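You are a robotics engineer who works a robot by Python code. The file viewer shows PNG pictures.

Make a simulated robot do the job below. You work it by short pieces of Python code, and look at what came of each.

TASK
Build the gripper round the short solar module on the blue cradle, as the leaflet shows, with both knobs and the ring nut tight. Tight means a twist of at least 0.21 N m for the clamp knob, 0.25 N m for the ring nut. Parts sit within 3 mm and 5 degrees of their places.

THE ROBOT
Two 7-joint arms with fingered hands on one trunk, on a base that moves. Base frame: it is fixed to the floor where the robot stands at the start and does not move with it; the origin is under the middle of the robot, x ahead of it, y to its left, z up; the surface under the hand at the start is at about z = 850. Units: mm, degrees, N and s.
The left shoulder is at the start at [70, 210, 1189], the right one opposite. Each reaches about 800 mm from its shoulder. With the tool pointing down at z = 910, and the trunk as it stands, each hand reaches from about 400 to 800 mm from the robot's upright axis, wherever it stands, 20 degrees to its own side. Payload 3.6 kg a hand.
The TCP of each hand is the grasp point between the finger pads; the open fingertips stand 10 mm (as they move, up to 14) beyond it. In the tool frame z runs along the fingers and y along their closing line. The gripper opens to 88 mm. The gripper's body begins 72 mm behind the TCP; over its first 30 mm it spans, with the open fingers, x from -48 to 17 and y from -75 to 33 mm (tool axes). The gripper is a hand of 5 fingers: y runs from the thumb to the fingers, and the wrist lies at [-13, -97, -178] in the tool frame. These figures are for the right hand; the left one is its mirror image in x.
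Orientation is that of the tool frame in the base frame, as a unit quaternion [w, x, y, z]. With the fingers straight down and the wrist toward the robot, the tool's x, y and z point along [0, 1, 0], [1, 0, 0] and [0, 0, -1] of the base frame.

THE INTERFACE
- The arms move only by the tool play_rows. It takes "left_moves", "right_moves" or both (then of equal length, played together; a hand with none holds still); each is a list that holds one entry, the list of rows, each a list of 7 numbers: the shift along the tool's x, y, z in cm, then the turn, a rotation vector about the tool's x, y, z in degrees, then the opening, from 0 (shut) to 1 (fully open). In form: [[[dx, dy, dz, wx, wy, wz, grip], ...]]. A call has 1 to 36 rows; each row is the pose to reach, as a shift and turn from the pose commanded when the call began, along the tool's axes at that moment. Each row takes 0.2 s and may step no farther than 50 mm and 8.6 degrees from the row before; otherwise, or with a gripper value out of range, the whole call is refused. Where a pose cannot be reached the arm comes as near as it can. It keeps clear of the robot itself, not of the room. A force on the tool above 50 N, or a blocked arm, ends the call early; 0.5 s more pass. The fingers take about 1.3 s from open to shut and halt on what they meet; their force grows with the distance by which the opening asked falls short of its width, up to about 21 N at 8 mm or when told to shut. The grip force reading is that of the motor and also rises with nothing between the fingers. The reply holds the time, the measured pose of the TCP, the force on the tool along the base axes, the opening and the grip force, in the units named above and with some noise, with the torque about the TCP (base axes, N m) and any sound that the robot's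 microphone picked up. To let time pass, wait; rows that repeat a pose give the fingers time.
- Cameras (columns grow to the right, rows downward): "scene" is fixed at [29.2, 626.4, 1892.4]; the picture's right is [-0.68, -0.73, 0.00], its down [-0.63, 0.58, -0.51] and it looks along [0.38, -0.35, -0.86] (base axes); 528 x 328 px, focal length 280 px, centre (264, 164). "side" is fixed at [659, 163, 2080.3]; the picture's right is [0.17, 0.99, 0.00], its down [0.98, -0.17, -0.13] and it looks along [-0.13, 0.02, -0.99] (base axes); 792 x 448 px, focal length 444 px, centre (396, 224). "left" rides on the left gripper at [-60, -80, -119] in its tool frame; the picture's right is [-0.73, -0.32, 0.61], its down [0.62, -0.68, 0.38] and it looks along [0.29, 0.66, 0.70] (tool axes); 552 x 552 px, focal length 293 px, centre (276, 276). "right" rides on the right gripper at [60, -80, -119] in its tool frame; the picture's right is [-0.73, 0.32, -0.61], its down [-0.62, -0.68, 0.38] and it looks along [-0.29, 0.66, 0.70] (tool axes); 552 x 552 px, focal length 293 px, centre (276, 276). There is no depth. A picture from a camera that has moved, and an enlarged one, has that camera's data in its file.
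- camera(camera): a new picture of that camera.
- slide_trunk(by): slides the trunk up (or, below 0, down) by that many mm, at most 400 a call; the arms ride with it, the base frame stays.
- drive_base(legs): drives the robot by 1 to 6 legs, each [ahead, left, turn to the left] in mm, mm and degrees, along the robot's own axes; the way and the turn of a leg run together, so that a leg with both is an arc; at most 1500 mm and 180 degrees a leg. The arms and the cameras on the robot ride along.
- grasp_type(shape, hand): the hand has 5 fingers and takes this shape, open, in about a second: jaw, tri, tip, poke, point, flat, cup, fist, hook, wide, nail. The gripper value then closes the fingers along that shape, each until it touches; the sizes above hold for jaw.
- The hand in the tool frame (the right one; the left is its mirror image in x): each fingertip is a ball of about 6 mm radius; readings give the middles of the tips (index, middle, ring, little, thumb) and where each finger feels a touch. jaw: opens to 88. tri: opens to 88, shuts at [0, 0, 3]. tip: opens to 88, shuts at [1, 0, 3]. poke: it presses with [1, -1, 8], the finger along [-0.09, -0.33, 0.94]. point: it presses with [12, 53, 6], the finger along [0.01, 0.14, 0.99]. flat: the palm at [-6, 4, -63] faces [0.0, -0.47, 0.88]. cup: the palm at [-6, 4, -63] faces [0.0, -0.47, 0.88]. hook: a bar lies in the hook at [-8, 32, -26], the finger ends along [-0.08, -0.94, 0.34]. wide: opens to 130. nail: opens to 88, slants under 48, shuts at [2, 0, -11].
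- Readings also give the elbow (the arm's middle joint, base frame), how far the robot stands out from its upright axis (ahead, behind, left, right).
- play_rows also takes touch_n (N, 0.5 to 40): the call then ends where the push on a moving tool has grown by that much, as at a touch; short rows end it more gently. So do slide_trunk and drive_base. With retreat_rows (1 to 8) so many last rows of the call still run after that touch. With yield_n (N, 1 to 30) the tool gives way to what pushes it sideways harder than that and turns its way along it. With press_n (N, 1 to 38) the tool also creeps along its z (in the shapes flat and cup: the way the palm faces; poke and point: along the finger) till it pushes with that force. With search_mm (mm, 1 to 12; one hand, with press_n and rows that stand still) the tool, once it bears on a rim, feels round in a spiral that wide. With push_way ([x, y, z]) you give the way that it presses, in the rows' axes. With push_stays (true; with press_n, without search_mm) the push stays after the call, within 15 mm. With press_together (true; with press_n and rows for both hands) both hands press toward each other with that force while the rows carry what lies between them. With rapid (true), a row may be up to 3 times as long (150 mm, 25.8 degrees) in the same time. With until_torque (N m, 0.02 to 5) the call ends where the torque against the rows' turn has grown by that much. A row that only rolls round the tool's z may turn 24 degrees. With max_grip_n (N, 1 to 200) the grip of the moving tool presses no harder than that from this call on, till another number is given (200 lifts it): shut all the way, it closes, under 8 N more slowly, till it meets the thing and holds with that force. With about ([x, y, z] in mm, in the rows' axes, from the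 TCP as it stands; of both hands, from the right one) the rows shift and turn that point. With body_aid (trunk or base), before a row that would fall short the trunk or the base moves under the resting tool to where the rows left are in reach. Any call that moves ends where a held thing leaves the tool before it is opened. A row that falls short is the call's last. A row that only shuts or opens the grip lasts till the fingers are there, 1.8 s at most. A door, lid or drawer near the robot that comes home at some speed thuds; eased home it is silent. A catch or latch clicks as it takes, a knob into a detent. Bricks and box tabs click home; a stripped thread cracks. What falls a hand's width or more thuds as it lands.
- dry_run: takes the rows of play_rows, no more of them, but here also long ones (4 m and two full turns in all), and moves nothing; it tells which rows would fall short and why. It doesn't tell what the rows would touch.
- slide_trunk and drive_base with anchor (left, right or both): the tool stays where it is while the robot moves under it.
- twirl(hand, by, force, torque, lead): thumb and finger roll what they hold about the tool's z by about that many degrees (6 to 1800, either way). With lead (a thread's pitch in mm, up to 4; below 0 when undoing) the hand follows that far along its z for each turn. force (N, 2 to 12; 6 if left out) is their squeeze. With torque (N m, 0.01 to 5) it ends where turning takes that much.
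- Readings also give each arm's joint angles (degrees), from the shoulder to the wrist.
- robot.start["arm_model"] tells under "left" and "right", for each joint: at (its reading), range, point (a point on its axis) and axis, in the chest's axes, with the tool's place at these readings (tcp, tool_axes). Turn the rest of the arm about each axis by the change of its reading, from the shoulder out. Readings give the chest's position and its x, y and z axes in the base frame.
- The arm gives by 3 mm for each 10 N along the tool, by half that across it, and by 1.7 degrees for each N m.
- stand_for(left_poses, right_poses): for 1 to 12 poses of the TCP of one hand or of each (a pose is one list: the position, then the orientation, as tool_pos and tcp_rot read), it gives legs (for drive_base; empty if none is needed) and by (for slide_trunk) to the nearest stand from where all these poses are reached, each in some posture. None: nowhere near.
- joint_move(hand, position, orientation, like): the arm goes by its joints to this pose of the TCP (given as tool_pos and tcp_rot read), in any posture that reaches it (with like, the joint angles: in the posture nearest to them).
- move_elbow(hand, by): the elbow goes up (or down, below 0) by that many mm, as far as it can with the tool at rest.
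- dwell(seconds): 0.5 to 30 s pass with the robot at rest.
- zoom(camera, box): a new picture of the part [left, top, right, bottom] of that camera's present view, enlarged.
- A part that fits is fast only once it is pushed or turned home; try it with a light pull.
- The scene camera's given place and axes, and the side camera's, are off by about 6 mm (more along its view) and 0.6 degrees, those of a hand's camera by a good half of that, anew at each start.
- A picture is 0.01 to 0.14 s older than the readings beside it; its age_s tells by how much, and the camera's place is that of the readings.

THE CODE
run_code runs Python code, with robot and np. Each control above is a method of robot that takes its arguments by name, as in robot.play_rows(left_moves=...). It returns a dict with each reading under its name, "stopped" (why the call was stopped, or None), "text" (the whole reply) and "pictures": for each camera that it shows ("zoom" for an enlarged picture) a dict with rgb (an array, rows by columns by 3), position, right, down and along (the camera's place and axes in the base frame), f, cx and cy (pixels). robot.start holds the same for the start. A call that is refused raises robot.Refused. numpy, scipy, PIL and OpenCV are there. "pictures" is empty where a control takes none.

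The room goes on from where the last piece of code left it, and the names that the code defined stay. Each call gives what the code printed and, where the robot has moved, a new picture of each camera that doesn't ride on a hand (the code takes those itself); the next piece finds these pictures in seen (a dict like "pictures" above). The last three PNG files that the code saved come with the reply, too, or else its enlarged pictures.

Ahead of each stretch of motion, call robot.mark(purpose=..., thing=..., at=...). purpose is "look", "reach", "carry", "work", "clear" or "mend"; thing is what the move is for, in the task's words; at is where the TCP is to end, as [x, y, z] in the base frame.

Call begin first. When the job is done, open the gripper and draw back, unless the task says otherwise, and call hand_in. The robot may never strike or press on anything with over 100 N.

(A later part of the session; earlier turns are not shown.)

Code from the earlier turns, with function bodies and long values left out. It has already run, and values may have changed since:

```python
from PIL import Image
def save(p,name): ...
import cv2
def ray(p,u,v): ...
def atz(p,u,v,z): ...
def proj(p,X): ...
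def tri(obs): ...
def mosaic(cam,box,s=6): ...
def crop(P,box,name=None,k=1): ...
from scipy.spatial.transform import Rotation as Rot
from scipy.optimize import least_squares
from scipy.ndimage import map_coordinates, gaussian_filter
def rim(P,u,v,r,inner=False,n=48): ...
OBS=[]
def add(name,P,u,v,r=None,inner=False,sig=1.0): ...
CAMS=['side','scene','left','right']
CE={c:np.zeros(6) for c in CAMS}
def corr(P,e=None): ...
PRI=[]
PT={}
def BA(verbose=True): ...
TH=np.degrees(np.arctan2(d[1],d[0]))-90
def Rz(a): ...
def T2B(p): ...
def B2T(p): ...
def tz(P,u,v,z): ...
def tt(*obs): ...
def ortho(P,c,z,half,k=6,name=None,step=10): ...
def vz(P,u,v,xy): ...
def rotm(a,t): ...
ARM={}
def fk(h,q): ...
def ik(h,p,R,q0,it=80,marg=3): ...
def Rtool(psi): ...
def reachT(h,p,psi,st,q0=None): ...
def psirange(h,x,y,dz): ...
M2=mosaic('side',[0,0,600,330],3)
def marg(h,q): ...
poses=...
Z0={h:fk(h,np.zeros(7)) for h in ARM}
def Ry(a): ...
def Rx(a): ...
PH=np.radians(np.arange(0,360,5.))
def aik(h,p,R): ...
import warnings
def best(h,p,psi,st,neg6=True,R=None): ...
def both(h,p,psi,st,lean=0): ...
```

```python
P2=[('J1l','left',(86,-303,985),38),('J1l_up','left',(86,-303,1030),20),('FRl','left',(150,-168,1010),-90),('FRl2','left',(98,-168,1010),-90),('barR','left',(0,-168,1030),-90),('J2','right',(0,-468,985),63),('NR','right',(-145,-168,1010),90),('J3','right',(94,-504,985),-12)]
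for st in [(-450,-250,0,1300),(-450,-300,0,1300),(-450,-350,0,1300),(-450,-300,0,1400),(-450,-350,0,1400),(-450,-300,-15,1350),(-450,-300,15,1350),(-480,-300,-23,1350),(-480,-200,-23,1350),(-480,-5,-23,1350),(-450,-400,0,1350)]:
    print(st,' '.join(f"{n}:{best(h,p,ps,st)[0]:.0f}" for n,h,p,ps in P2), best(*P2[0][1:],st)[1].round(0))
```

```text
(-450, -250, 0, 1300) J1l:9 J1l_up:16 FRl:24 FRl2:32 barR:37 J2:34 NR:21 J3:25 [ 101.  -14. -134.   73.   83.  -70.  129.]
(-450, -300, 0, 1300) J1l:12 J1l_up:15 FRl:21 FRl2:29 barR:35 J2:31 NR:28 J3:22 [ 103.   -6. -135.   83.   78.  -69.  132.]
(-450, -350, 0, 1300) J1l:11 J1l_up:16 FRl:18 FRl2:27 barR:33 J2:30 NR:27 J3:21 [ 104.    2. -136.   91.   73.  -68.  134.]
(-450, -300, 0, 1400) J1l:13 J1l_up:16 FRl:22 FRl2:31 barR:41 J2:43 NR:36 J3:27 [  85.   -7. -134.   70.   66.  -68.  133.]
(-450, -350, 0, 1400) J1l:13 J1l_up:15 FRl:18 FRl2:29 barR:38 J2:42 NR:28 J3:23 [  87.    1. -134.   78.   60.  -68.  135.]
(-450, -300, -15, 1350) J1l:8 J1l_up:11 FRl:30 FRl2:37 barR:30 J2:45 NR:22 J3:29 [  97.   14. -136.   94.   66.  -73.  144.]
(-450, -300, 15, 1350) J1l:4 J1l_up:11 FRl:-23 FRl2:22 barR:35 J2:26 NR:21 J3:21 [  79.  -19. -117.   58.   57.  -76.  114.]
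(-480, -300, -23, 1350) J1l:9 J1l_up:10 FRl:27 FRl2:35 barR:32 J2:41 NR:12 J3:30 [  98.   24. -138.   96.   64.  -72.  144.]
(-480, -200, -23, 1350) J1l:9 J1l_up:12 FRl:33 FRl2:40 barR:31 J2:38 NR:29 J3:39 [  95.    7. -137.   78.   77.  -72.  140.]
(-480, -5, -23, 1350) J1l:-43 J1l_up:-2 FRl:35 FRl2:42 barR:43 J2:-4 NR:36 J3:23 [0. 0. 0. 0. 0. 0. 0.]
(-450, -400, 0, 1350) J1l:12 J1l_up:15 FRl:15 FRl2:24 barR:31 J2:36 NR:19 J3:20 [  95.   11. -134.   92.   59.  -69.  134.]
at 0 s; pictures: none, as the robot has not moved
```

```python
ST=dict(robot.start)
def upd(r):
    for k,v in r.items():
        if k not in('pictures',): ST[k]=v
    return r
def q2R(q): return Rot.from_quat([q[1],q[2],q[3],q[0]]).as_matrix()
def R2q(R):
    q=Rot.from_matrix(R).as_quat();return [float(q[3]),float(q[0]),float(q[1]),float(q[2])]
def pose(h): return B2T(ST[h+'_tool_pos']), Rz(-TH)@q2R(ST[h+'_tcp_rot'])
def psi_of(R): return np.degrees(np.arctan2(R[1,1],R[0,1]))
def force(h): return np.array(ST[h+'_ft_force'])@Rz(TH)
def torque(h): return np.array(ST[h+'_wrist_torque'])@Rz(TH)
def show(h,tips=False):
    p,R=pose(h)
    print(f"t={ST['clock']} {h} p={p.round(1)} psi={psi_of(R):.1f} z={np.degrees(R[:2,2]).round(1)} w={ST[h+'_width']} g={ST[h+'_grasp_force']} F={force(h).round(1)} M={torque(h).round(2)} q={np.round(ST[h+'_joint angles'])} stop={ST.get('stopped')}")
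    if tips: print('  tips',ST[h+'_fingertips'])
    known=('clock','left_','right_','trunk travel','robot x','stands out','chest ')
    for l in ST.get('text','').split('\n'):
        if l and (not l.startswith(known) or 'touch' in l or 'mean' in l): print('  >',l)
def stand():
    x,y,a=ST['robot x, y, heading'];p=B2T([x,y,0]);return (p[0],p[1],a-TH,ST['chest position'][2])
def mark(purpose,thing,p): robot.mark(purpose=purpose,thing=thing,at=[round(float(x),1) for x in T2B(p)])
GR={'left':1.0,'right':1.0}
def plan(h,wps,blend=40,acc=0.3):
    """wps: (p, psi or R, grip, speed 0..1) in the table frame"""
    p0,R0=pose(h);V=[np.concatenate([p0,np.zeros(3),[GR[h]]])];sp=[]
    for w in wps:
        R=R0 if w[1] is None else (Rtool(w[1]) if np.isscalar(w[1]) else w[1])
        g=V[-1][6] if len(w)<3 or w[2] is None else w[2]
        V.append(np.concatenate([w[0],Rot.from_matrix(R0.T@R).as_rotvec(degrees=True),[g]]));sp.append(w[3] if len(w)>3 else 1.)
    def L(d): return np.maximum(np.maximum(np.linalg.norm(d[...,:3],axis=-1)/46,np.linalg.norm(d[...,3:6],axis=-1)/7.9),1e-6)
    pts=[V[0]];caps=[];cur=V[0]
    for i in range(1,len(V)):
        if i<len(V)-1:
            b=(blend[i-1] if not np.isscalar(blend) else blend)/46
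            a=V[i]+(V[i-1]-V[i])*min(b/L(V[i-1]-V[i]),0.5);c=V[i]+(V[i+1]-V[i])*min(b/L(V[i+1]-V[i]),0.5)
        else: a=V[i]
        for t in np.linspace(0,1,41)[1:]: pts.append(cur+(a-cur)*t);caps.append(sp[i-1])
        if i<len(V)-1:
            for t in np.linspace(0,1,21)[1:]: pts.append((1-t)**2*a+2*t*(1-t)*V[i]+t*t*c);caps.append(min(0.8,sp[i-1]*(1-t)+sp[i]*t))
            cur=c
    pts=np.array(pts);ds=L(np.diff(pts,axis=0));v=np.array([0.08]+caps);v[-1]=0.05
    for i in range(1,len(v)): v[i]=min(v[i],np.sqrt(v[i-1]**2+2*acc*ds[i-1]))
    for i in range(len(v)-2,-1,-1): v[i]=min(v[i],np.sqrt(v[i+1]**2+2*acc*ds[i]))
    t=np.concatenate([[0],np.cumsum(ds*2/(v[1:]+v[:-1]))])
    return t,pts,p0,R0
def rows_of(pl,N):
    t,pts,p0,R0=pl;ts=np.arange(1,N+1)/N*t[-1]
    X=np.stack([np.interp(ts,t,pts[:,k]) for k in range(7)],1)
    X[:,:3]=(X[:,:3]-p0)@R0/10;X[:,6]=np.clip(X[:,6],0,1)
    return X.round(4).tolist()
def go(left=None,right=None,dry=False,blend=40,nmin=1,**kw):
    pl={h:plan(h,w,blend) for h,w in (('left',left),('right',right)) if w}
    N=max(nmin,int(np.ceil(max(p[0][-1] for p in pl.values()))))
    if N>36: raise Exception(f'{N} rows')
    a={h+'_moves':[rows_of(p,N)] for h,p in pl.items()}
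    if dry: print(N,'rows:',robot.dry_run(**a)['text']);return
    r=upd(robot.play_rows(**a,**kw))
    for h in pl: GR[h]=a[h+'_moves'][0][-1][6];show(h)
    return r
def rows(h,rw,**kw):
    r=upd(robot.play_rows(**{h+'_moves':[[[float(x) for x in k] for k in rw]]},**kw));GR[h]=rw[-1][6];show(h,True);return r
def grip(h,g,**kw): return rows(h,[[0,0,0,0,0,0,g]],**kw)
def drive(x,y,hd,**kw):
    s=stand();turn=hd-s[2];d=np.array([x-s[0],y-s[1],0])@Rz(s[2]+turn/2)/np.sinc(np.radians(turn/2)/np.pi)
    r=upd(robot.drive_base(legs=[[float(d[0]),float(d[1]),float(turn)]],**kw));print('stand',np.round(stand(),1),r['stopped']);return r
M2['cam']='side';print('fence foot',tz(M2,1420,110,40),tz(M2,1500,220,40))
mark('reach','cross bar',(-105.5,391,882))
r=upd(robot.slide_trunk(by=150));print(r['stopped'])
r=upd(robot.drive_base(legs=[[0,0,23.3]]));print(r['text']);print(stand())
show('left');show('right')
go(left=[((-105.5,391,1050),0,.5),((-105.5,391,930),0,.48)],dry=True)
```

```text
fence foot [-602.98  858.06   40.  ] [-375.88  859.94   40.  ]
None
clock: 4.2
left_tool_pos: [323.9, 408.4, 1419.0]
left_tcp_rot: [-0.001, 0.548, 0.837, -0.001]
left_ft_force: [0.2, 0.4, -0.1]
left_wrist_torque: [-0.02, -0.04, 0.0]
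left_width: 87.7
left_grasp_force: 0.0
left_shape: jaw
left_fingertips: [[-4.4, 49.4, 1.5], [9.5, 50.0, 3.7], [22.9, 50.2, 0.2], [36.3, 47.5, -15.5], [0.8, -50.0, 1.1]]
left_joint angles: [-7.6, 132.6, 36.2, 109.6, 113.6, -66.2, 43.1]
left_elbow: [-57.2, 436.5, 1551.1]
right_tool_pos: [591.5, 14.0, 1383.1]
right_tcp_rot: [-0.001, 0.549, 0.836, 0.0]
right_ft_force: [0.1, 0.0, -0.6]
right_wrist_torque: [0.02, 0.0, -0.02]
right_width: 87.6
right_grasp_force: 0.1
right_shape: jaw
right_fingertips: [[5.3, 49.0, 1.9], [-8.8, 49.4, 3.0], [-23.2, 50.6, -0.1], [-36.4, 47.6, -16.7], [-0.4, -49.4, 0.9]]
right_joint angles: [127.8, 49.9, -99.6, 96.8, 89.4, -81.0, 47.0]
right_elbow: [397.8, -287.7, 1468.0]
trunk travel left (down, up): [-874.0, 66.0]
robot x, y, heading: [-1.1, -1.2, 23.6]
stands out: [612.0, 267.0, 503.0, 497.0]
chest position: [3.6, -0.2, 1339.5]
chest axes: [[0.9165, 0.4, -0.0023], [-0.4, 0.9165, 0.0006], [0.0024, 0.0004, 1.0]]
(np.float64(-481.29164608844496), np.float64(-5.347320856038924), np.float64(0.6772667154287078), 1339.5)
t=4.2 left p=[ -22.4  245.3 1419. ] psi=0.7 z=[-0.2  0. ] w=87.7 g=0.0 F=[ 0.3  0.3 -0.1] M=[-0.03 -0.03  0.  ] q=[ -8. 133.  36. 110. 114. -66.  43.] stop=None
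t=4.2 right p=[  70.4 -222.2 1383.1] psi=0.5 z=[-0.1  0.1] w=87.6 g=0.1 F=[ 0.1 -0.  -0.6] M=[ 0.02 -0.01 -0.02] q=[ 128.   50. -100.   97.   89.  -81.   47.] stop=None
15 rows: every row is in reach
left fingertips at the last pose, as now bent (base frame): [[236.0, 526.0, 929.0], [232.0, 539.0, 928.0], [226.0, 552.0, 931.0], [219.0, 563.0, 947.0], [143.0, 492.0, 929.0]]
at 4 s; pictures: scene, side
```

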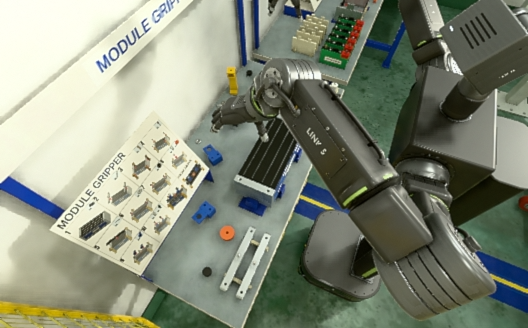

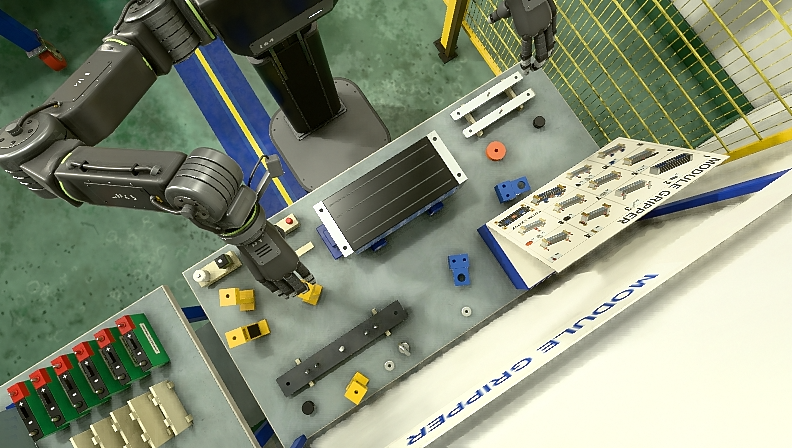

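```python
SZ={'side':(792,448),'scene':(528,328),'left':(552,552),'right':(552,552)}
def snap(cam,n=6):
    ps=[robot.camera(camera=cam)['pictures'][cam] for _ in range(n if cam in('left','right') else 1)]
    P=dict(ps[0]);P['cam']=cam
    for k in('position','right','down','along'): P[k]=np.mean([p[k] for p in ps],0)
    P['sd']=np.std([p['position'] for p in ps],0)
    return P
def zoomat(P,pT,s=6):
    cam=P['cam'];W,H=SZ[cam];u,v=proj(corr(P),T2B(pT));w,h=W/s,H/s
    if (T2B(pT)-P['position'])@P['along']<10 or not(2<u<W-2 and 2<v<H-2): return None
    x0=float(np.clip(u-w/2,0,W-w));y0=float(np.clip(v-h/2,0,H-h))
    Z=dict(robot.zoom(camera=cam,box=[x0,y0,x0+w,y0+h])['pictures']['zoom']);Z['cam']=cam
    for k in('position','right','down','along'): Z[k]=P[k]
    return Z
def sample(Z,XT):
    uv=proj(corr(Z),T2B(XT))-0.5;im=gaussian_filter(np.asarray(Z['rgb']).astype(float),(0.8,0.8,0))
    return np.stack([map_coordinates(im[...,k],[uv[...,1],uv[...,0]],order=1,mode='nearest') for k in range(3)],-1)
def circ(Z,c,r,rng=4.,inner=False,th0=0,th1=360):
    """circle of radius r on the plane z=c[2]; returns centre, radius, share of rim found"""
    k=0.2;n=int((r+rng+3)/k);g=np.arange(-n,n+1)*k;X,Y=np.meshgrid(g,g,indexing='ij')
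    im=sample(Z,np.stack([c[0]+X,c[1]+Y,np.full_like(X,c[2])],-1));im=np.sqrt(im+4)
    th=np.radians(np.linspace(th0,th1,72,endpoint=False));cs=np.stack([np.cos(th),np.sin(th)],1)
    def at(p): return np.stack([map_coordinates(im[...,j],[p[...,0]/k+n,p[...,1]/k+n],order=1,mode='nearest') for j in range(3)],-1)
    gg=np.arange(-rng,rng+.01,0.3);C=np.stack(np.meshgrid(gg,gg,indexing='ij'),-1).reshape(-1,1,2)
    sc=np.sqrt(np.linalg.norm(at(C+cs*(r+.6))-at(C+cs*(r-.6)),axis=-1)).mean(1);c0=C[sc.argmax(),0]
    rs=np.arange(r-1.5,r+1.5,0.05);col=at(c0+cs[:,None]*rs[None,:,None])
    gr=np.linalg.norm(np.gradient(gaussian_filter(col,(0,3,0)),axis=1),axis=-1);j=gr.argmax(1)
    pts=c0+cs*rs[j][:,None];good=(j>1)&(j<len(rs)-2)
    if good.sum()<8: return np.array(c),r,0
    s=least_squares(lambda x:np.concatenate([np.linalg.norm(pts[good]-x[:2],axis=1)-x[2],[(x[2]-r)*1.0]]),[*c0,r],loss='cauchy',f_scale=0.1)
    return np.array([c[0]+s.x[0],c[1]+s.x[1],c[2]]),s.x[2],(abs(s.fun[:-1])<0.25).sum()/72
RAD=dict(J1=5,J2=5,J3=5,J4=5,SpL=5,SpR=5,W1=4.5,W2=4.5,MRF=5.3,MLF=5.3,MRN=5.3,MLN=5.3,B1a=4.8,B1b=4.8,B1c=11,B2a=4.8,B2b=4.8,B2c=11,Spacer=5.3,BarAr=5,BarAl=5,BarBr=5,BarBl=5)
PT['MRN']=T2B([-55,-168,997.5]);PT['MLN']=T2B([-55,168,997.5])
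LIVE=set(RAD)
def autoobs(P,names=None,rng=5,thr=0.62,quiet=False):
    out=[]
    for n in sorted(names or LIVE):
        c=B2T(PT[n]);Z=zoomat(P,c)
        if Z is None: continue
        c2,r,q=circ(Z,c,RAD[n],rng)
        if q>=thr and abs(r-RAD[n])<0.7:
            u,v=proj(corr(Z),T2B(c2));dist=np.linalg.norm(PT[n]-P['position'])
            OBS.append(dict(n=n,P={k:Z[k] for k in Z if k!='rgb'},u=u,v=v,sig=0.6 if P['cam'] in('side','scene') else np.hypot(1.2,0.25*Z['f']/dist)))
            out.append(f"{n}({c2[0]-c[0]:.1f},{c2[1]-c[1]:.1f} r{r:.1f} q{q:.2f})")
    if not quiet: print(P['cam'],' '.join(out))
PL=snap('left');PR=snap('right');PS=snap('side');PC=snap('scene');print(PL['sd'],PR['sd'])
for P in (PL,PR,PS,PC): autoobs(P)
BA()
Image.fromarray(np.hstack([PL['rgb'],PR['rgb']])).save('a.png')
```

```text
[0. 0. 0.] [0. 0. 0.]
left B1a(1.7,-1.0 r4.4 q1.00) B1b(1.7,-1.0 r4.4 q1.00) B1c(1.9,-1.1 r11.1 q0.74) B2a(1.7,-1.1 r4.5 q1.00) B2b(1.7,-1.1 r4.5 q1.00) B2c(2.0,-1.0 r11.0 q0.79) BarAl(2.3,-1.2 r4.8 q0.94) BarAr(2.0,-0.7 r4.9 q1.00) BarBl(2.3,-1.2 r4.7 q0.90) BarBr(2.1,-0.8 r4.8 q0.97) MLF(1.7,-0.7 r5.2 q1.00) MLN(1.8,-0.7 r5.3 q1.00) SpL(1.7,-1.0 r4.6 q0.97) Spacer(2.0,-1.0 r5.3 q1.00) W1(2.1,-1.4 r4.3 q0.72) W2(2.1,-1.2 r4.1 q0.96)
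right B1a(-0.2,-1.9 r4.5 q0.96) B1b(-0.2,-2.0 r4.5 q0.93) B1c(-0.0,-1.8 r11.2 q0.86) J1(0.1,-2.1 r4.7 q0.86) J2(0.1,-2.2 r4.7 q1.00) J3(0.2,-2.1 r4.6 q1.00) J4(0.2,-1.9 r4.5 q1.00) MRF(0.3,-1.9 r5.2 q1.00) SpL(-0.0,-1.9 r4.6 q0.94) SpR(0.1,-2.1 r4.5 q0.90) W1(0.1,-1.9 r4.1 q0.99) W2(-0.0,-1.8 r4.2 q0.79)
side B1a(0.1,0.1 r4.5 q1.00) B1b(0.1,0.0 r4.5 q1.00) B1c(0.1,-0.5 r10.7 q0.71) B2a(0.0,-0.1 r4.6 q1.00) B2b(-0.0,-0.1 r4.6 q1.00) B2c(0.2,0.1 r11.2 q0.85) BarAl(0.1,-0.1 r4.8 q1.00) BarAr(0.1,-0.0 r4.9 q1.00) BarBl(0.1,-0.0 r4.8 q1.00) BarBr(0.1,-0.0 r4.9 q1.00) J2(0.1,0.0 r4.7 q1.00) J3(0.0,-0.0 r4.7 q1.00) J4(0.0,-0.0 r4.8 q0.97) MLF(0.0,-0.1 r5.3 q1.00) MLN(0.0,-0.0 r5.3 q1.00) MRF(-0.0,-0.0 r5.3 q1.00) MRN(-0.2,0.1 r5.3 q1.00) SpL(0.1,-0.0 r5.0 q0.86) SpR(0.1,-0.0 r4.9 q1.00) Spacer(-0.0,-0.0 r5.4 q1.00) W1(0.3,0.0 r4.4 q1.00) W2(0.2,0.1 r4.4 q0.97)
scene B1a(0.1,0.1 r4.2 q0.85) B1b(-0.0,-0.2 r4.1 q0.88) B2a(0.1,0.0 r4.3 q0.92) B2b(0.0,-0.0 r4.3 q0.88) B2c(0.4,-0.1 r11.0 q0.82) BarAl(0.2,-0.1 r4.6 q0.94) BarAr(-0.0,-0.2 r4.7 q0.99) BarBl(0.3,-0.0 r4.5 q0.88) BarBr(0.1,-0.2 r4.6 q0.96) MLF(0.1,-0.1 r4.8 q0.86) MLN(0.2,-0.2 r5.0 q0.96) Spacer(0.2,-0.1 r5.2 q0.93) W1(0.2,-0.3 r3.8 q0.69)
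B1a [629.68 329.97 890.7 ] sd [2.2 1.5 2.9] si:0.2 sc:0.1 le:0.2 le:0.5 ri:1.2 si:0.3 sc:0.2
B1b [631.16 357.81 890.72] sd [2.2 1.6 2.9] si:0.1 sc:0.2 le:0.1 le:0.3 ri:1.2 si:0.2 sc:0.2
B1c [676.23 341.25 890.09] sd [2.3 1.6 2.9] si:0.3 sc:0.1 le:0.3 le:0.8 ri:0.7 si:0.7
B2a [453.36 503.15 891.3 ] sd [2.  1.6 3. ] si:0.0 sc:0.0 le:0.3 le:0.2 si:0.1 sc:0.0
B2b [480.83 508.17 891.09] sd [2.1 1.6 3. ] si:0.1 sc:0.1 le:0.2 le:0.3 si:0.1 sc:0.1
B2c [458.83 550.76 891.1 ] sd [2.1 1.7 3.1] si:0.1 sc:0.2 le:0.8 le:0.2 si:0.3 sc:0.3
BarAl [154.04 600.68 892.64] sd [1.7 1.7 3.4] si:0.2 sc:0.3 le:0.3 si:0.1 sc:0.2
BarAr [229.68 420.73 892.19] sd [1.5 1.3 3.2] si:0.1 sc:0.1 le:0.6 si:0.1 sc:0.1
BarBl [209.11 623.88 892.33] sd [1.8 1.8 3.3] si:0.1 sc:0.3 le:0.4 si:0.1 sc:0.1
BarBr [284.8  443.93 892.04] sd [1.6 1.4 3.1] si:0.0 sc:0.3 le:0.6 si:0.1 sc:0.1
J1 [634.96 -51.83 998.03] sd [1.8 1.4 2.5] si:0.5 le:0.3 ri:0.3 ri:0.6
J2 [ 619.6  -234.81  999.09] sd [1.8 1.6 2.6] si:0.1 sc:0.3 ri:0.2 ri:0.2 si:0.1
J3 [ 720.06 -231.41  998.54] sd [2.1 1.8 2.6] si:0.0 sc:0.3 ri:0.2 ri:0.4 si:0.1
J4 [891.78  32.13 997.03] sd [2.5 1.9 2.6] si:0.3 sc:0.7 le:0.3 ri:0.6 ri:0.3 si:0.2
MLF [ 425.24  368.39 1000.81] sd [1.7 1.3 2.7] si:0.2 sc:0.2 le:0.1 le:1.0 si:0.2 sc:0.1
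MLN [ 324.28  325.94 1001.29] sd [1.4 1.2 2.8] le:0.7 si:0.4 sc:0.2
MRF [ 554.8    60.49 1001.12] sd [1.7 1.2 2.6] si:0.3 le:0.2 ri:1.1 si:0.3
SB [ 525.87 -266.51  933.17] sd [1.7 1.7 3.4] si:1.0 sc:1.3 ri:1.3
SW [ 552.81 -330.65  925.05] sd [1.8 2.  3.3] si:0.9 sc:0.6 ri:1.2
SpL [736.65 153.4  877.08] sd [2.3 1.6 2.9] si:0.2 sc:0.1 le:0.2 le:0.3 ri:0.3 si:0.1
SpR [ 865.84 -153.58  878.  ] sd [2.5 2.  2.8] si:0.1 le:0.7 ri:0.6 ri:0.2 si:0.1
Spacer [346.2  509.17 870.18] sd [1.8 1.5 3.2] si:0.0 sc:0.1 le:0.2 si:0.1 sc:0.1
Stud [800.93   0.14 907.6 ] sd [2.4 1.8 2.9] si:0.1 le:0.4 ri:0.3
W1 [871.33 112.61 856.15] sd [2.6 1.9 2.9] si:0.3 sc:0.2 le:0.7 ri:0.7 le:0.2 ri:0.1 si:0.2 sc:0.1
W2 [768.48 342.23 855.36] sd [2.6 1.8 3. ] si:0.3 sc:0.1 le:0.2 le:0.5 ri:0.3 si:0.2
side [1.91 1.21 3.66 0.31 0.18 0.31]
scene [ 2.04  2.55  5.   -0.03  0.19 -0.27]
left [-3.16 -2.8  -4.84  0.16 -0.14  0.5 ]
right [-4.89 -0.35  2.71 -0.04 -0.01 -0.05]
rms 0.3058727858886108
at 4 s; pictures: a.png
```

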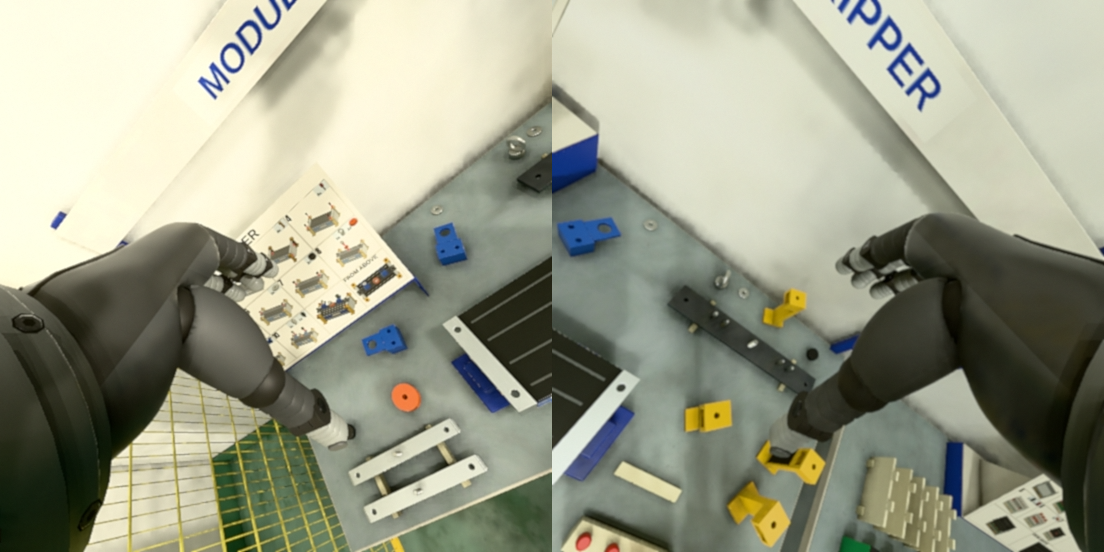

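```python
from scipy.sparse import lil_matrix
EQZ=[['J1','J2','J3','J4'],['BarAr','BarAl','BarBr','BarBl'],['B1a','B1b','B2a','B2b'],['W1','W2'],['MRF','MLF','MRN','MLN'],['SpL','SpR']]
DIST=[]
NU={}
def key(P): return (P['cam'],)+tuple(np.round(P['position'],2))+tuple(np.round(P['along'],4))
def BA(verbose=True):
    names=sorted({o['n'] for o in OBS}); pn={p[0] for p in PRI}
    names=[n for n in names if len({key(o['P']) for o in OBS if o['n']==n})>1 or n in pn]
    ob=[o for o in OBS if o['n'] in names]
    for n in names:
        if n not in PT: PT[n]=tri([(corr(o['P']),o['u'],o['v']) for o in ob if o['n']==n])[0]
    ks=sorted({key(o['P']) for o in ob});nk=len(ks)
    x0=np.concatenate([CE[c] for c in CAMS]+[NU.get(k,np.zeros(6)) for k in ks]+[PT[n] for n in names]);o3=24+6*nk
    ci=np.array([CAMS.index(o['P']['cam']) for o in ob]);pi=np.array([names.index(o['n']) for o in ob]);ki=np.array([ks.index(key(o['P'])) for o in ob])
    Rn=[]
    for o in ob:
        R=np.stack([o['P']['right'],o['P']['down'],o['P']['along']],1);U,_,Vt=np.linalg.svd(R);Rn.append(U@Vt)
    Rn=np.array(Rn);pos=np.array([o['P']['position'] for o in ob]);f=np.array([o['P']['f'] for o in ob])
    cxy=np.array([[o['P']['cx'],o['P']['cy']] for o in ob]);uv=np.array([[o['u'],o['v']] for o in ob]);sg=np.array([o['sig'] for o in ob])
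    sp=np.array([[4,4,8,.4,.4,.4]]*2+[[2.5,2.5,4,.25,.25,.25]]*2)
    sn=np.array([[NS[0]]*3+[NS[1]]*3 if k[0] in('left','right') else [.01]*3+[.001]*3 for k in ks])
    eq=[(names.index(a),names.index(b)) for g in EQZ for a,b in zip(g[:-1],g[1:]) if a in names and b in names]
    def rep(x):
        e=x[:24].reshape(4,6)[ci]+x[24:o3].reshape(-1,6)[ki];X=x[o3:].reshape(-1,3)
        Xc=np.einsum('nij,ni->nj',Rn,X[pi]-pos)-e[:,:3]
        Xc=Rot.from_rotvec(np.radians(e[:,3:])).apply(Xc,inverse=True)
        return cxy+f[:,None]*Xc[:,:2]/Xc[:,2:]-uv
    def fun(x):
        X=x[o3:].reshape(-1,3);r=(rep(x)/sg[:,None]).ravel();r=r/(1+(r/2.5)**2)**.25
        return np.concatenate([r,(x[:24].reshape(4,6)/sp).ravel(),(x[24:o3].reshape(-1,6)/sn).ravel(),[(X[a,2]-X[b,2])/.15 for a,b in eq],[(np.linalg.norm(X[names.index(a)]-X[names.index(b)])-d)/s for a,b,d,s in DIST]]+[(X[names.index(p[0])]-p[1])/p[2] for p in PRI if p[0] in names]+[g(x[:24].reshape(4,6)) for g in EXTRA])
    s=least_squares(fun,x0,method='lm')
    for i,c in enumerate(CAMS): CE[c]=s.x[6*i:6*i+6]
    for i,k in enumerate(ks): NU[k]=s.x[24+6*i:30+6*i]
    cov=np.linalg.inv(s.jac.T@s.jac);sd=np.sqrt(np.diag(cov));rr=rep(s.x)
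    for i,n in enumerate(names):
        PT[n]=s.x[o3+3*i:o3+3+3*i]
        if verbose is True or (verbose and n in verbose): print(n,B2T(PT[n]),'sd',sd[o3+3*i:o3+3+3*i].round(1),'max',np.hypot(*rr[pi==i].T).max().round(1))
    print(' '.join(f'{c}{CE[c]}' for c in CAMS))
    print('rms',np.sqrt(np.mean((rr/sg[:,None])**2)).round(2),'nuis',np.sqrt(np.mean([NU[k]**2 for k in ks if k[0] in('left','right')],0)))
NS=[0.4,0.08];EXTRA=[]
def corr(P,e=None):
    if e is None: e=CE[P['cam']]+NU.get(key(P),0)
    R=np.stack([P['right'],P['down'],P['along']],1)
    U,_,Vt=np.linalg.svd(R);R=U@Vt
    R2=R@Rot.from_rotvec(np.radians(e[3:])).as_matrix()
    Q=dict(P);Q['position']=np.array(P['position'])+R@e[:3];Q['right'],Q['down'],Q['along']=R2.T
    return Q
def snap(cam):
    r=robot.camera(camera=cam);P=dict(r['pictures'][cam]);P['cam']=cam
    if cam in('left','right') and cam+'_tool_pos' in r: P['tool']=(B2T(r[cam+'_tool_pos']),Rz(-TH)@q2R(r[cam+'_tcp_rot']))
    return P
BA(['BarAr','BarAl','MLN','MLF','MRF','W1'])
c=B2T((PT['BarAr']+PT['BarAl'])/2);print(c)
mark('reach','cross bar',c+[0,0,-3])
go(left=[(c+[0,0,130],0,.5),(c+[0,0,48],0,.48)],blend=80)
print(ST['left_fingertips'])
PL=snap('left');print(PL.get('tool'))
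p,R=pose('left');print((B2T(PL['position'])-p)@R)
autoobs(PL);BA(['BarAr','BarAl','MLN','MLF','MRF','W1'])
save(crop(PL,(0,0,552,552),None,2),'a.png')
```

```text
BarAl [-102.59  488.92  890.03] sd [1.9 2.2 3.1] max 0.3
BarAr [-102.9   293.15  890.03] sd [1.6 1.8 3.1] max 0.4
MLF [ 56.94 168.63 999.79] sd [1.7 1.7 2.7] max 0.5
MLN [-52.84 168.78 999.95] sd [1.6 1.6 2.8] max 0.4
MRF [  56.6  -166.13  999.79] sd [1.8 1.5 2.7] max 0.7
W1 [ 369.97 -241.8   854.84] sd [2.7 2.  3.1] max 0.3
side[ 1.96 -0.58  1.37  0.1   0.19  0.27] scene[ 4.28  2.67  3.97 -0.    0.01 -0.2 ] left[-2.23 -2.5  -4.5   0.27 -0.28  0.42] right[-3.29 -0.78  3.14 -0.03  0.03 -0.02]
rms 0.21 nuis [0.06 0.05 0.18 0.02 0.03 0.03]
[-102.74  391.04  890.03]
t=8.2 left p=[-103.1  393.4  938.8] psi=0.3 z=[ 0.1 -0.1] w=42.8 g=0.0 F=[ 0.1  0.6 -0.9] M=[0.03 0.01 0.02] q=[ 13.  89. -59. 117.  15. -28.  76.] stop=None
  > left joints allow a turn about the tool's z of: [10.0, -50.0]
[[-5.6, 27.6, 4.0], [8.9, 26.5, 3.1], [22.3, 27.7, -0.2], [35.9, 30.1, -10.1], [0.0, -28.3, 2.1]]
None
[ -59.64  -81.14 -117.99]
left B2a(-2.4,1.5 r4.2 q0.81) B2b(-2.3,1.7 r4.4 q0.71) B2c(-2.7,1.2 r11.0 q0.83) BarAl(-0.7,-0.5 r4.7 q1.00) BarAr(-0.2,0.9 r4.8 q1.00) BarBr(-0.8,1.1 r4.7 q1.00) Spacer(-1.5,1.0 r5.4 q1.00)
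BarAl [-101.74  490.41  888.26] sd [1.6 1.4 2.2] max 0.4
BarAr [-102.11  294.12  888.27] sd [1.4 1.3 2.2] max 0.9
MLF [ 57.97 169.26 998.42] sd [1.4 1.4 2.2] max 0.3
MLN [-52.09 169.44 998.51] sd [1.4 1.3 2.2] max 0.3
MRF [  57.46 -166.36  998.42] sd [1.4 1.5 2.2] max 0.8
W1 [ 371.71 -242.4   853.14] sd [1.7 2.  2.3] max 0.3
side[ 2.16 -0.38 -0.12  0.06  0.22  0.29] scene[ 3.32  3.57  2.53  0.01  0.01 -0.17] left[-2.54 -2.24 -4.    0.33 -0.29  0.45] right[-3.16 -0.88  3.68 -0.04  0.06  0.  ]
rms 0.21 nuis [0.04 0.07 0.21 0.03 0.02 0.03]
at 8 s; pictures: scene, side, a.png
```

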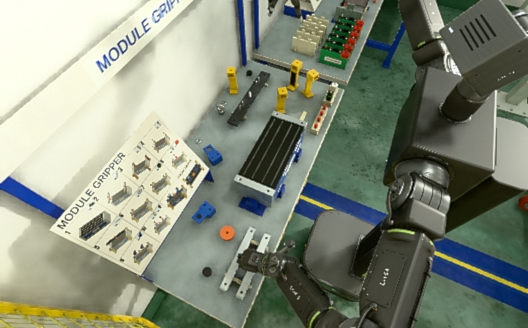

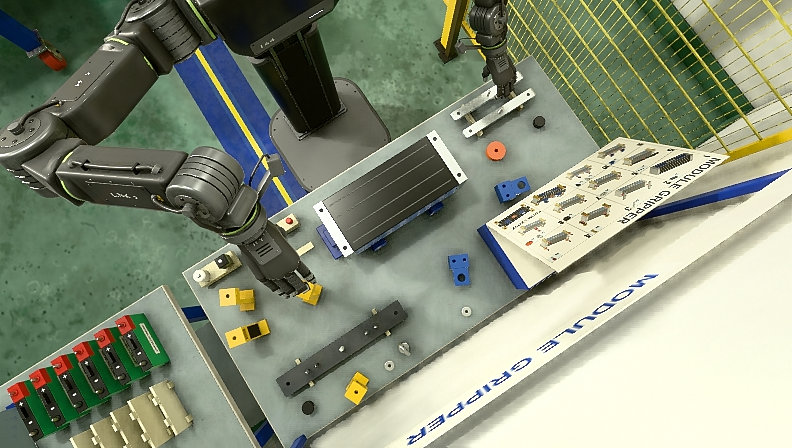

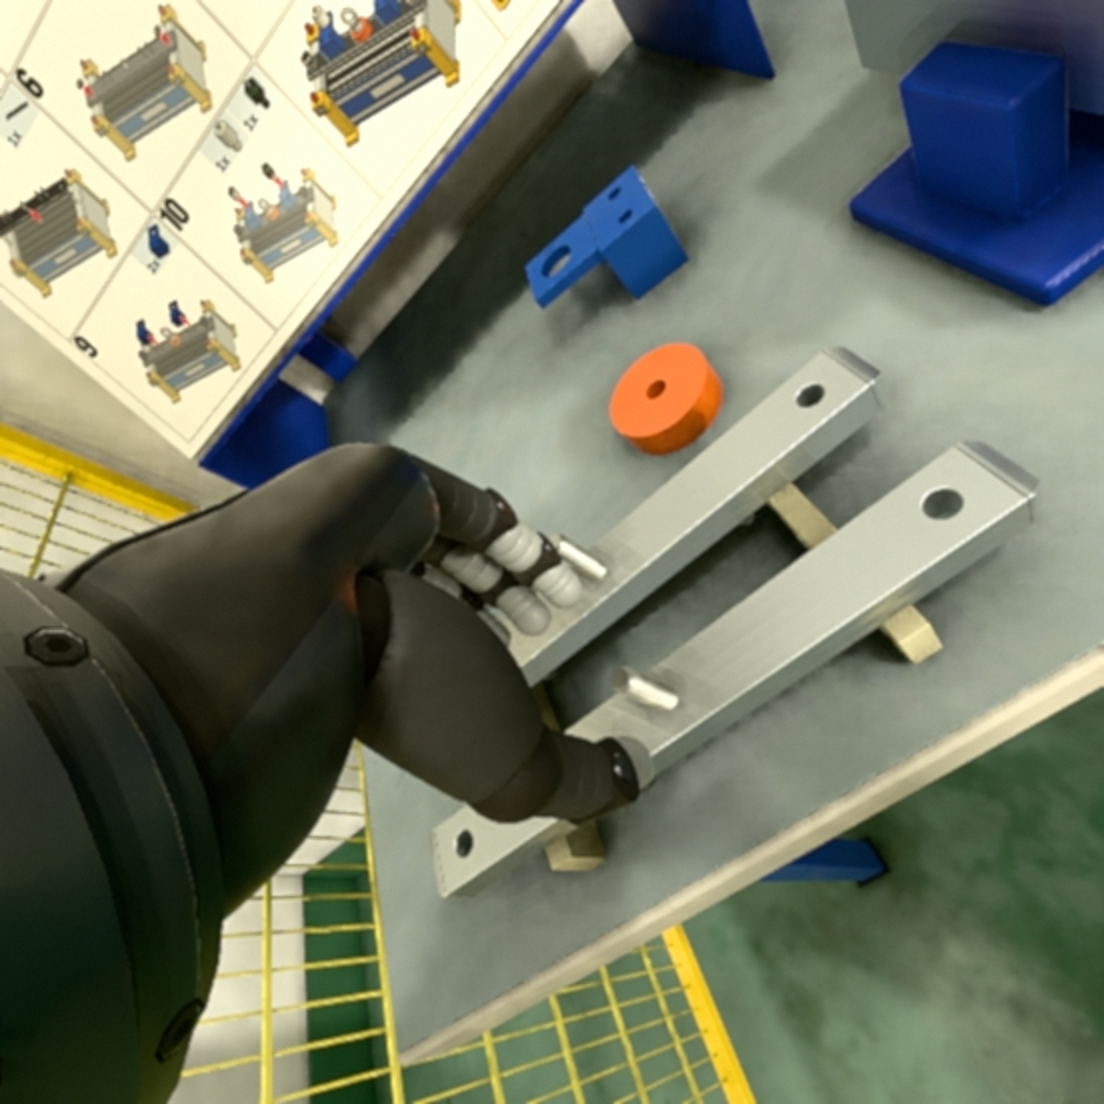

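```python
r=robot.camera(camera='left');print(r['text'],r.keys())
def circ3(P,c,r,n=(0,0,1)):
    n=np.array(n,float);n/=np.linalg.norm(n);a=np.cross(n,[1,0,0.01]);a/=np.linalg.norm(a);b=np.cross(n,a);t=np.linspace(0,2*np.pi,49)
    return np.array(c)+r*(np.outer(np.cos(t),a)+np.outer(np.sin(t),b))
def draw(P,lines,col=(255,0,255)):
    im=np.ascontiguousarray(np.asarray(P['rgb'])).copy()
    for l in lines:
        uv=proj(corr(P),T2B(l))-0.5
        cv2.polylines(im,[np.round(uv*16).astype(np.int32)],False,col,1,cv2.LINE_AA,4)
    Q=dict(P);Q['rgb']=im;return Q
def tiplines(P,h,r=6):
    p,R=pose(h);o=B2T(corr(P)['position'])
    return [circ3(P,p+R@np.array(t),r,p+R@np.array(t)-o) for t in ST[h+'_fingertips']]
p,R=pose('left')
Z=zoomat(PL,p+R@[0,5,0],2.8)
save(draw(crop(Z,(0,0,552,552),None,2),tiplines(Z,'left')),'a.png')
Z=zoomat(PS,p+[0,0,0],6);Z2=zoomat(PC,p,6)
save(draw(crop(Z,(250,80,550,380),None,3),tiplines(Z,'left')),'b.png')
save(draw(crop(Z2,(114,14,414,314),None,3),tiplines(Z2,'left')),'c.png')
```

```text
taken dict_keys(['stopped', 'text', 'taken', 'pictures'])
at 8 s; pictures: a.png, b.png, c.png
```

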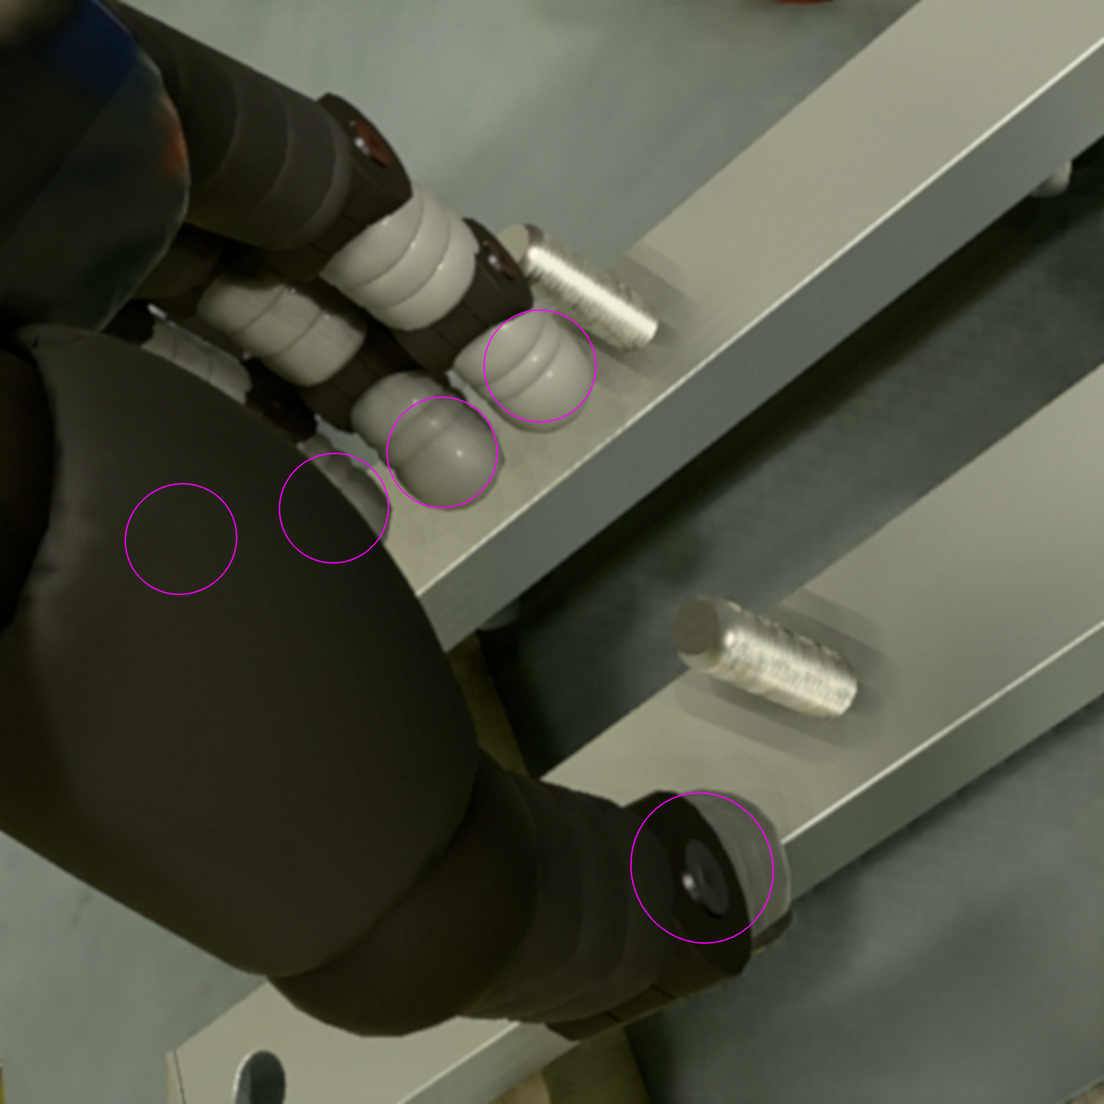

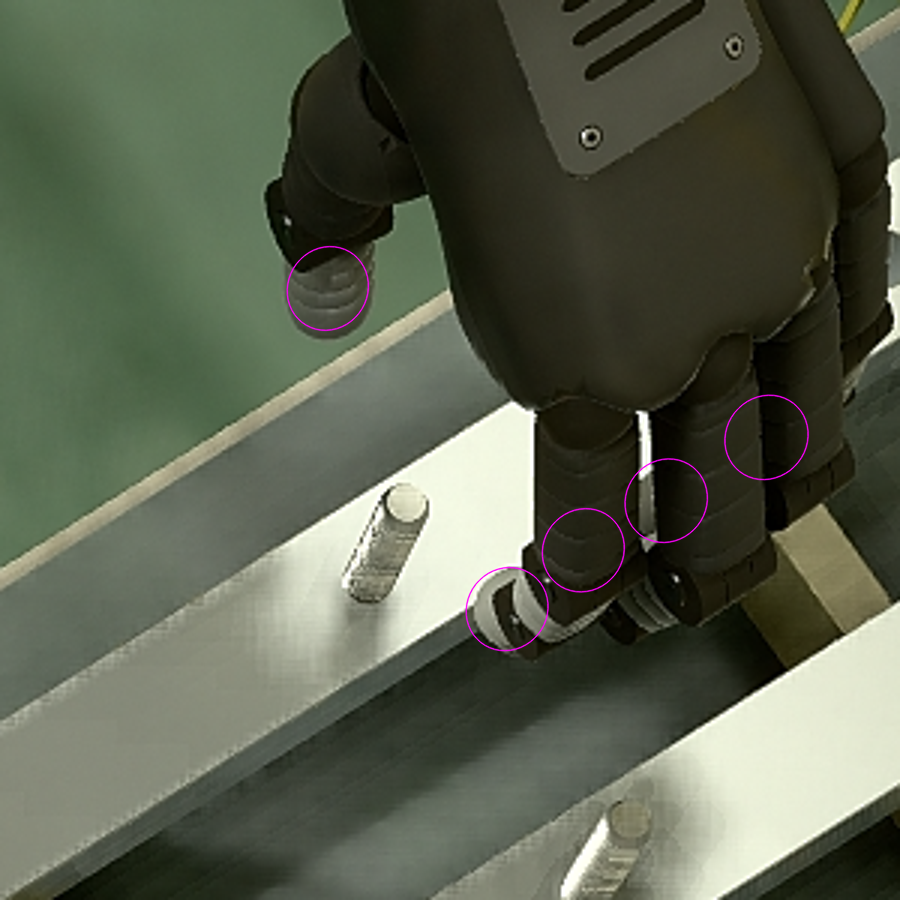

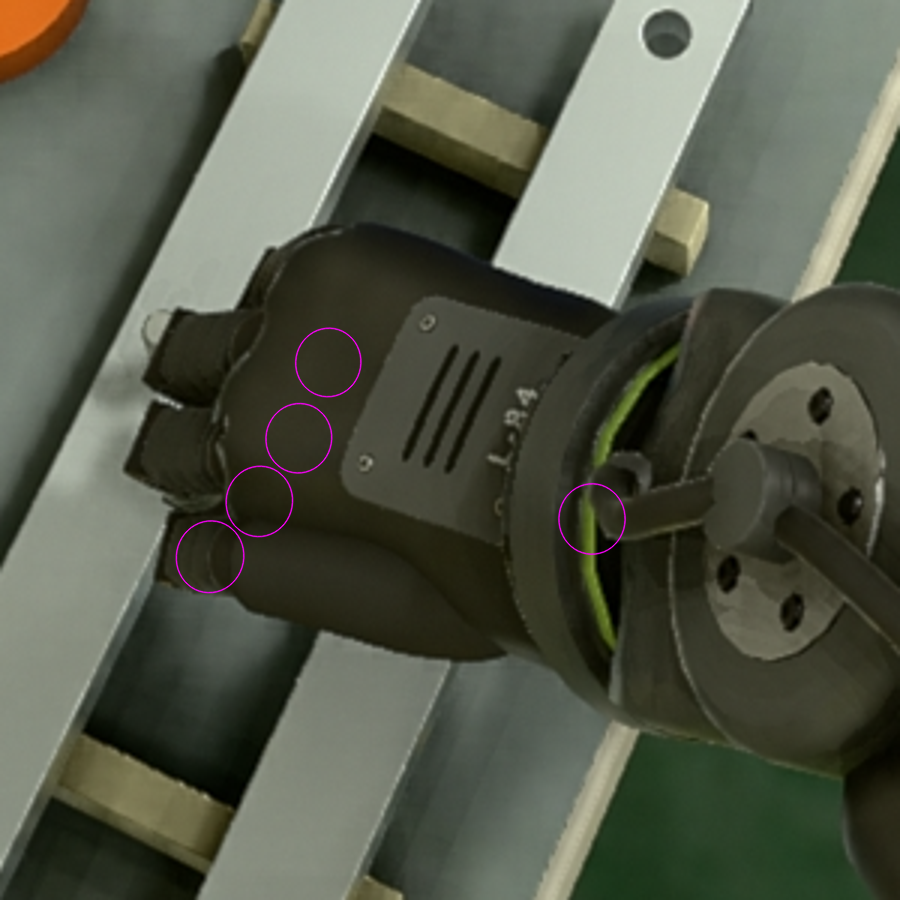

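```python
Za=crop(zoomat(PL,p+R@[0,5,0],2.8),(0,0,552,552),None,2);Zb=crop(Z,(250,80,550,380),None,3)
for a,b in [((372,142),(675,580)),((498,258),(616,617)),((703,878),(285,220))]:
    X,e=tt((Za,*a),(Zb,*b));print('joint',(X-p)@R,e)
print('stud',tt((Za,695,630),(Zb,405,503)))
c=B2T((PT['BarAr']+PT['BarAl'])/2);d=B2T(PT['BarAl'])-B2T(PT['BarAr']);print(c,np.degrees(np.arctan2(-d[0],d[1])))
```

```text
joint [ -2.85  44.68 -23.44] [74.4 55.8]
joint [-2.77 39.62 -3.11] [58.  45.3]
joint [ -7.02 -35.92 -14.26] [7.2 3.8]
stud (array([-102.02,  392.25,  917.29]), array([0.8, 0.5]))
[-101.93  392.26  888.27] -0.10962256741234162
at 8 s; pictures: 238_zoom.png
```

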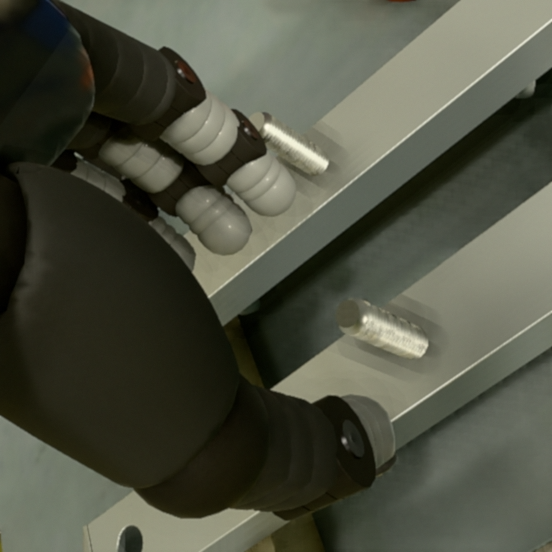

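```python
ys=[]
for a,b in [((372,142),(548,580)),((498,258),(515,620))]:
    X,e=tt((Za,*a),(Zb,*b));print('joint',(X-p)@R,e);ys.append(((X-p)@R)[1])
if max(ys)<46:
    tg=c+[-0.5,-1,-3.5]
    go(left=[(tg,0,.44,.4)])
    grip('left',0)
    PL=snap('left');PS=snap('side');p,R=pose('left');print((B2T(PL['position'])-p)@R)
    Z=zoomat(PL,p+R@[0,5,0],2.8);save(draw(crop(Z,(0,0,552,552),None,2),tiplines(Z,'left')),'a.png')
    for n in('BarAr','BarAl'):
        for P in(PL,PS):
            Z=zoomat(P,B2T(PT[n]));print(n,P['cam'],B2T(PT[n]),circ(Z,B2T(PT[n]),4.8))
```

```text
joint [-13.12  34.88 -28.62] [7.8 5.4]
joint [-11.23  32.42  -7.88] [4. 3.]
t=9.6 left p=[-104.   390.9  885.3] psi=-0.2 z=[ 0.1 -0.1] w=38.4 g=0.2 F=[-0.4 -0.4  0.2] M=[ 0.02 -0.01 -0.01] q=[ 10.  81. -59. 108.   7. -26.  78.] stop=None
  > left joints allow a turn about the tool's z of: [10.0, -60.0]
t=11.2 left p=[-103.8  390.9  885.8] psi=-0.2 z=[ 0.1 -0.1] w=16.1 g=20.9 F=[-0.1  1.5  0.1] M=[ 0.   -0.08  0.  ] q=[ 10.  81. -59. 108.   7. -26.  78.] stop=None
  tips [[-5.7, 14.7, 3.2], [9.5, 14.7, 2.6], [22.6, 13.9, 0.6], [36.5, 10.6, -10.0], [-1.6, -17.8, 2.5]]
  > left_mean force: [0.05, 0.23, 0.46]
  > left_touch: [[-5.1, 12.5, 4.6], [9.2, 10.9, 2.8], [23.2, 10.6, 0.1], [36.1, 9.7, -4.2], [0.6, -14.4, 1.6]]
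  > right_mean force: [-0.12, -0.03, 0.18]
  > left joints allow a turn about the tool's z of: [10.0, -60.0]
[ -59.33  -79.32 -117.59]
BarAr left [-102.11  294.12  888.27] (array([-99.83, 293.7 , 888.27]), np.float64(4.795735873379915), np.float64(1.0))
BarAr side [-102.11  294.12  888.27] (array([-101.37,  294.34,  888.27]), np.float64(4.87762415688121), np.float64(0.9583333333333334))
BarAl left [-101.74  490.41  888.26] (array([-106.33,  489.55,  888.26]), np.float64(4.6576445588343365), np.float64(0.9305555555555556))
BarAl side [-101.74  490.41  888.26] (array([-107.14,  490.51,  888.26]), np.float64(4.7327187432562985), np.float64(0.875))
at 11 s; pictures: scene, side, a.png
```

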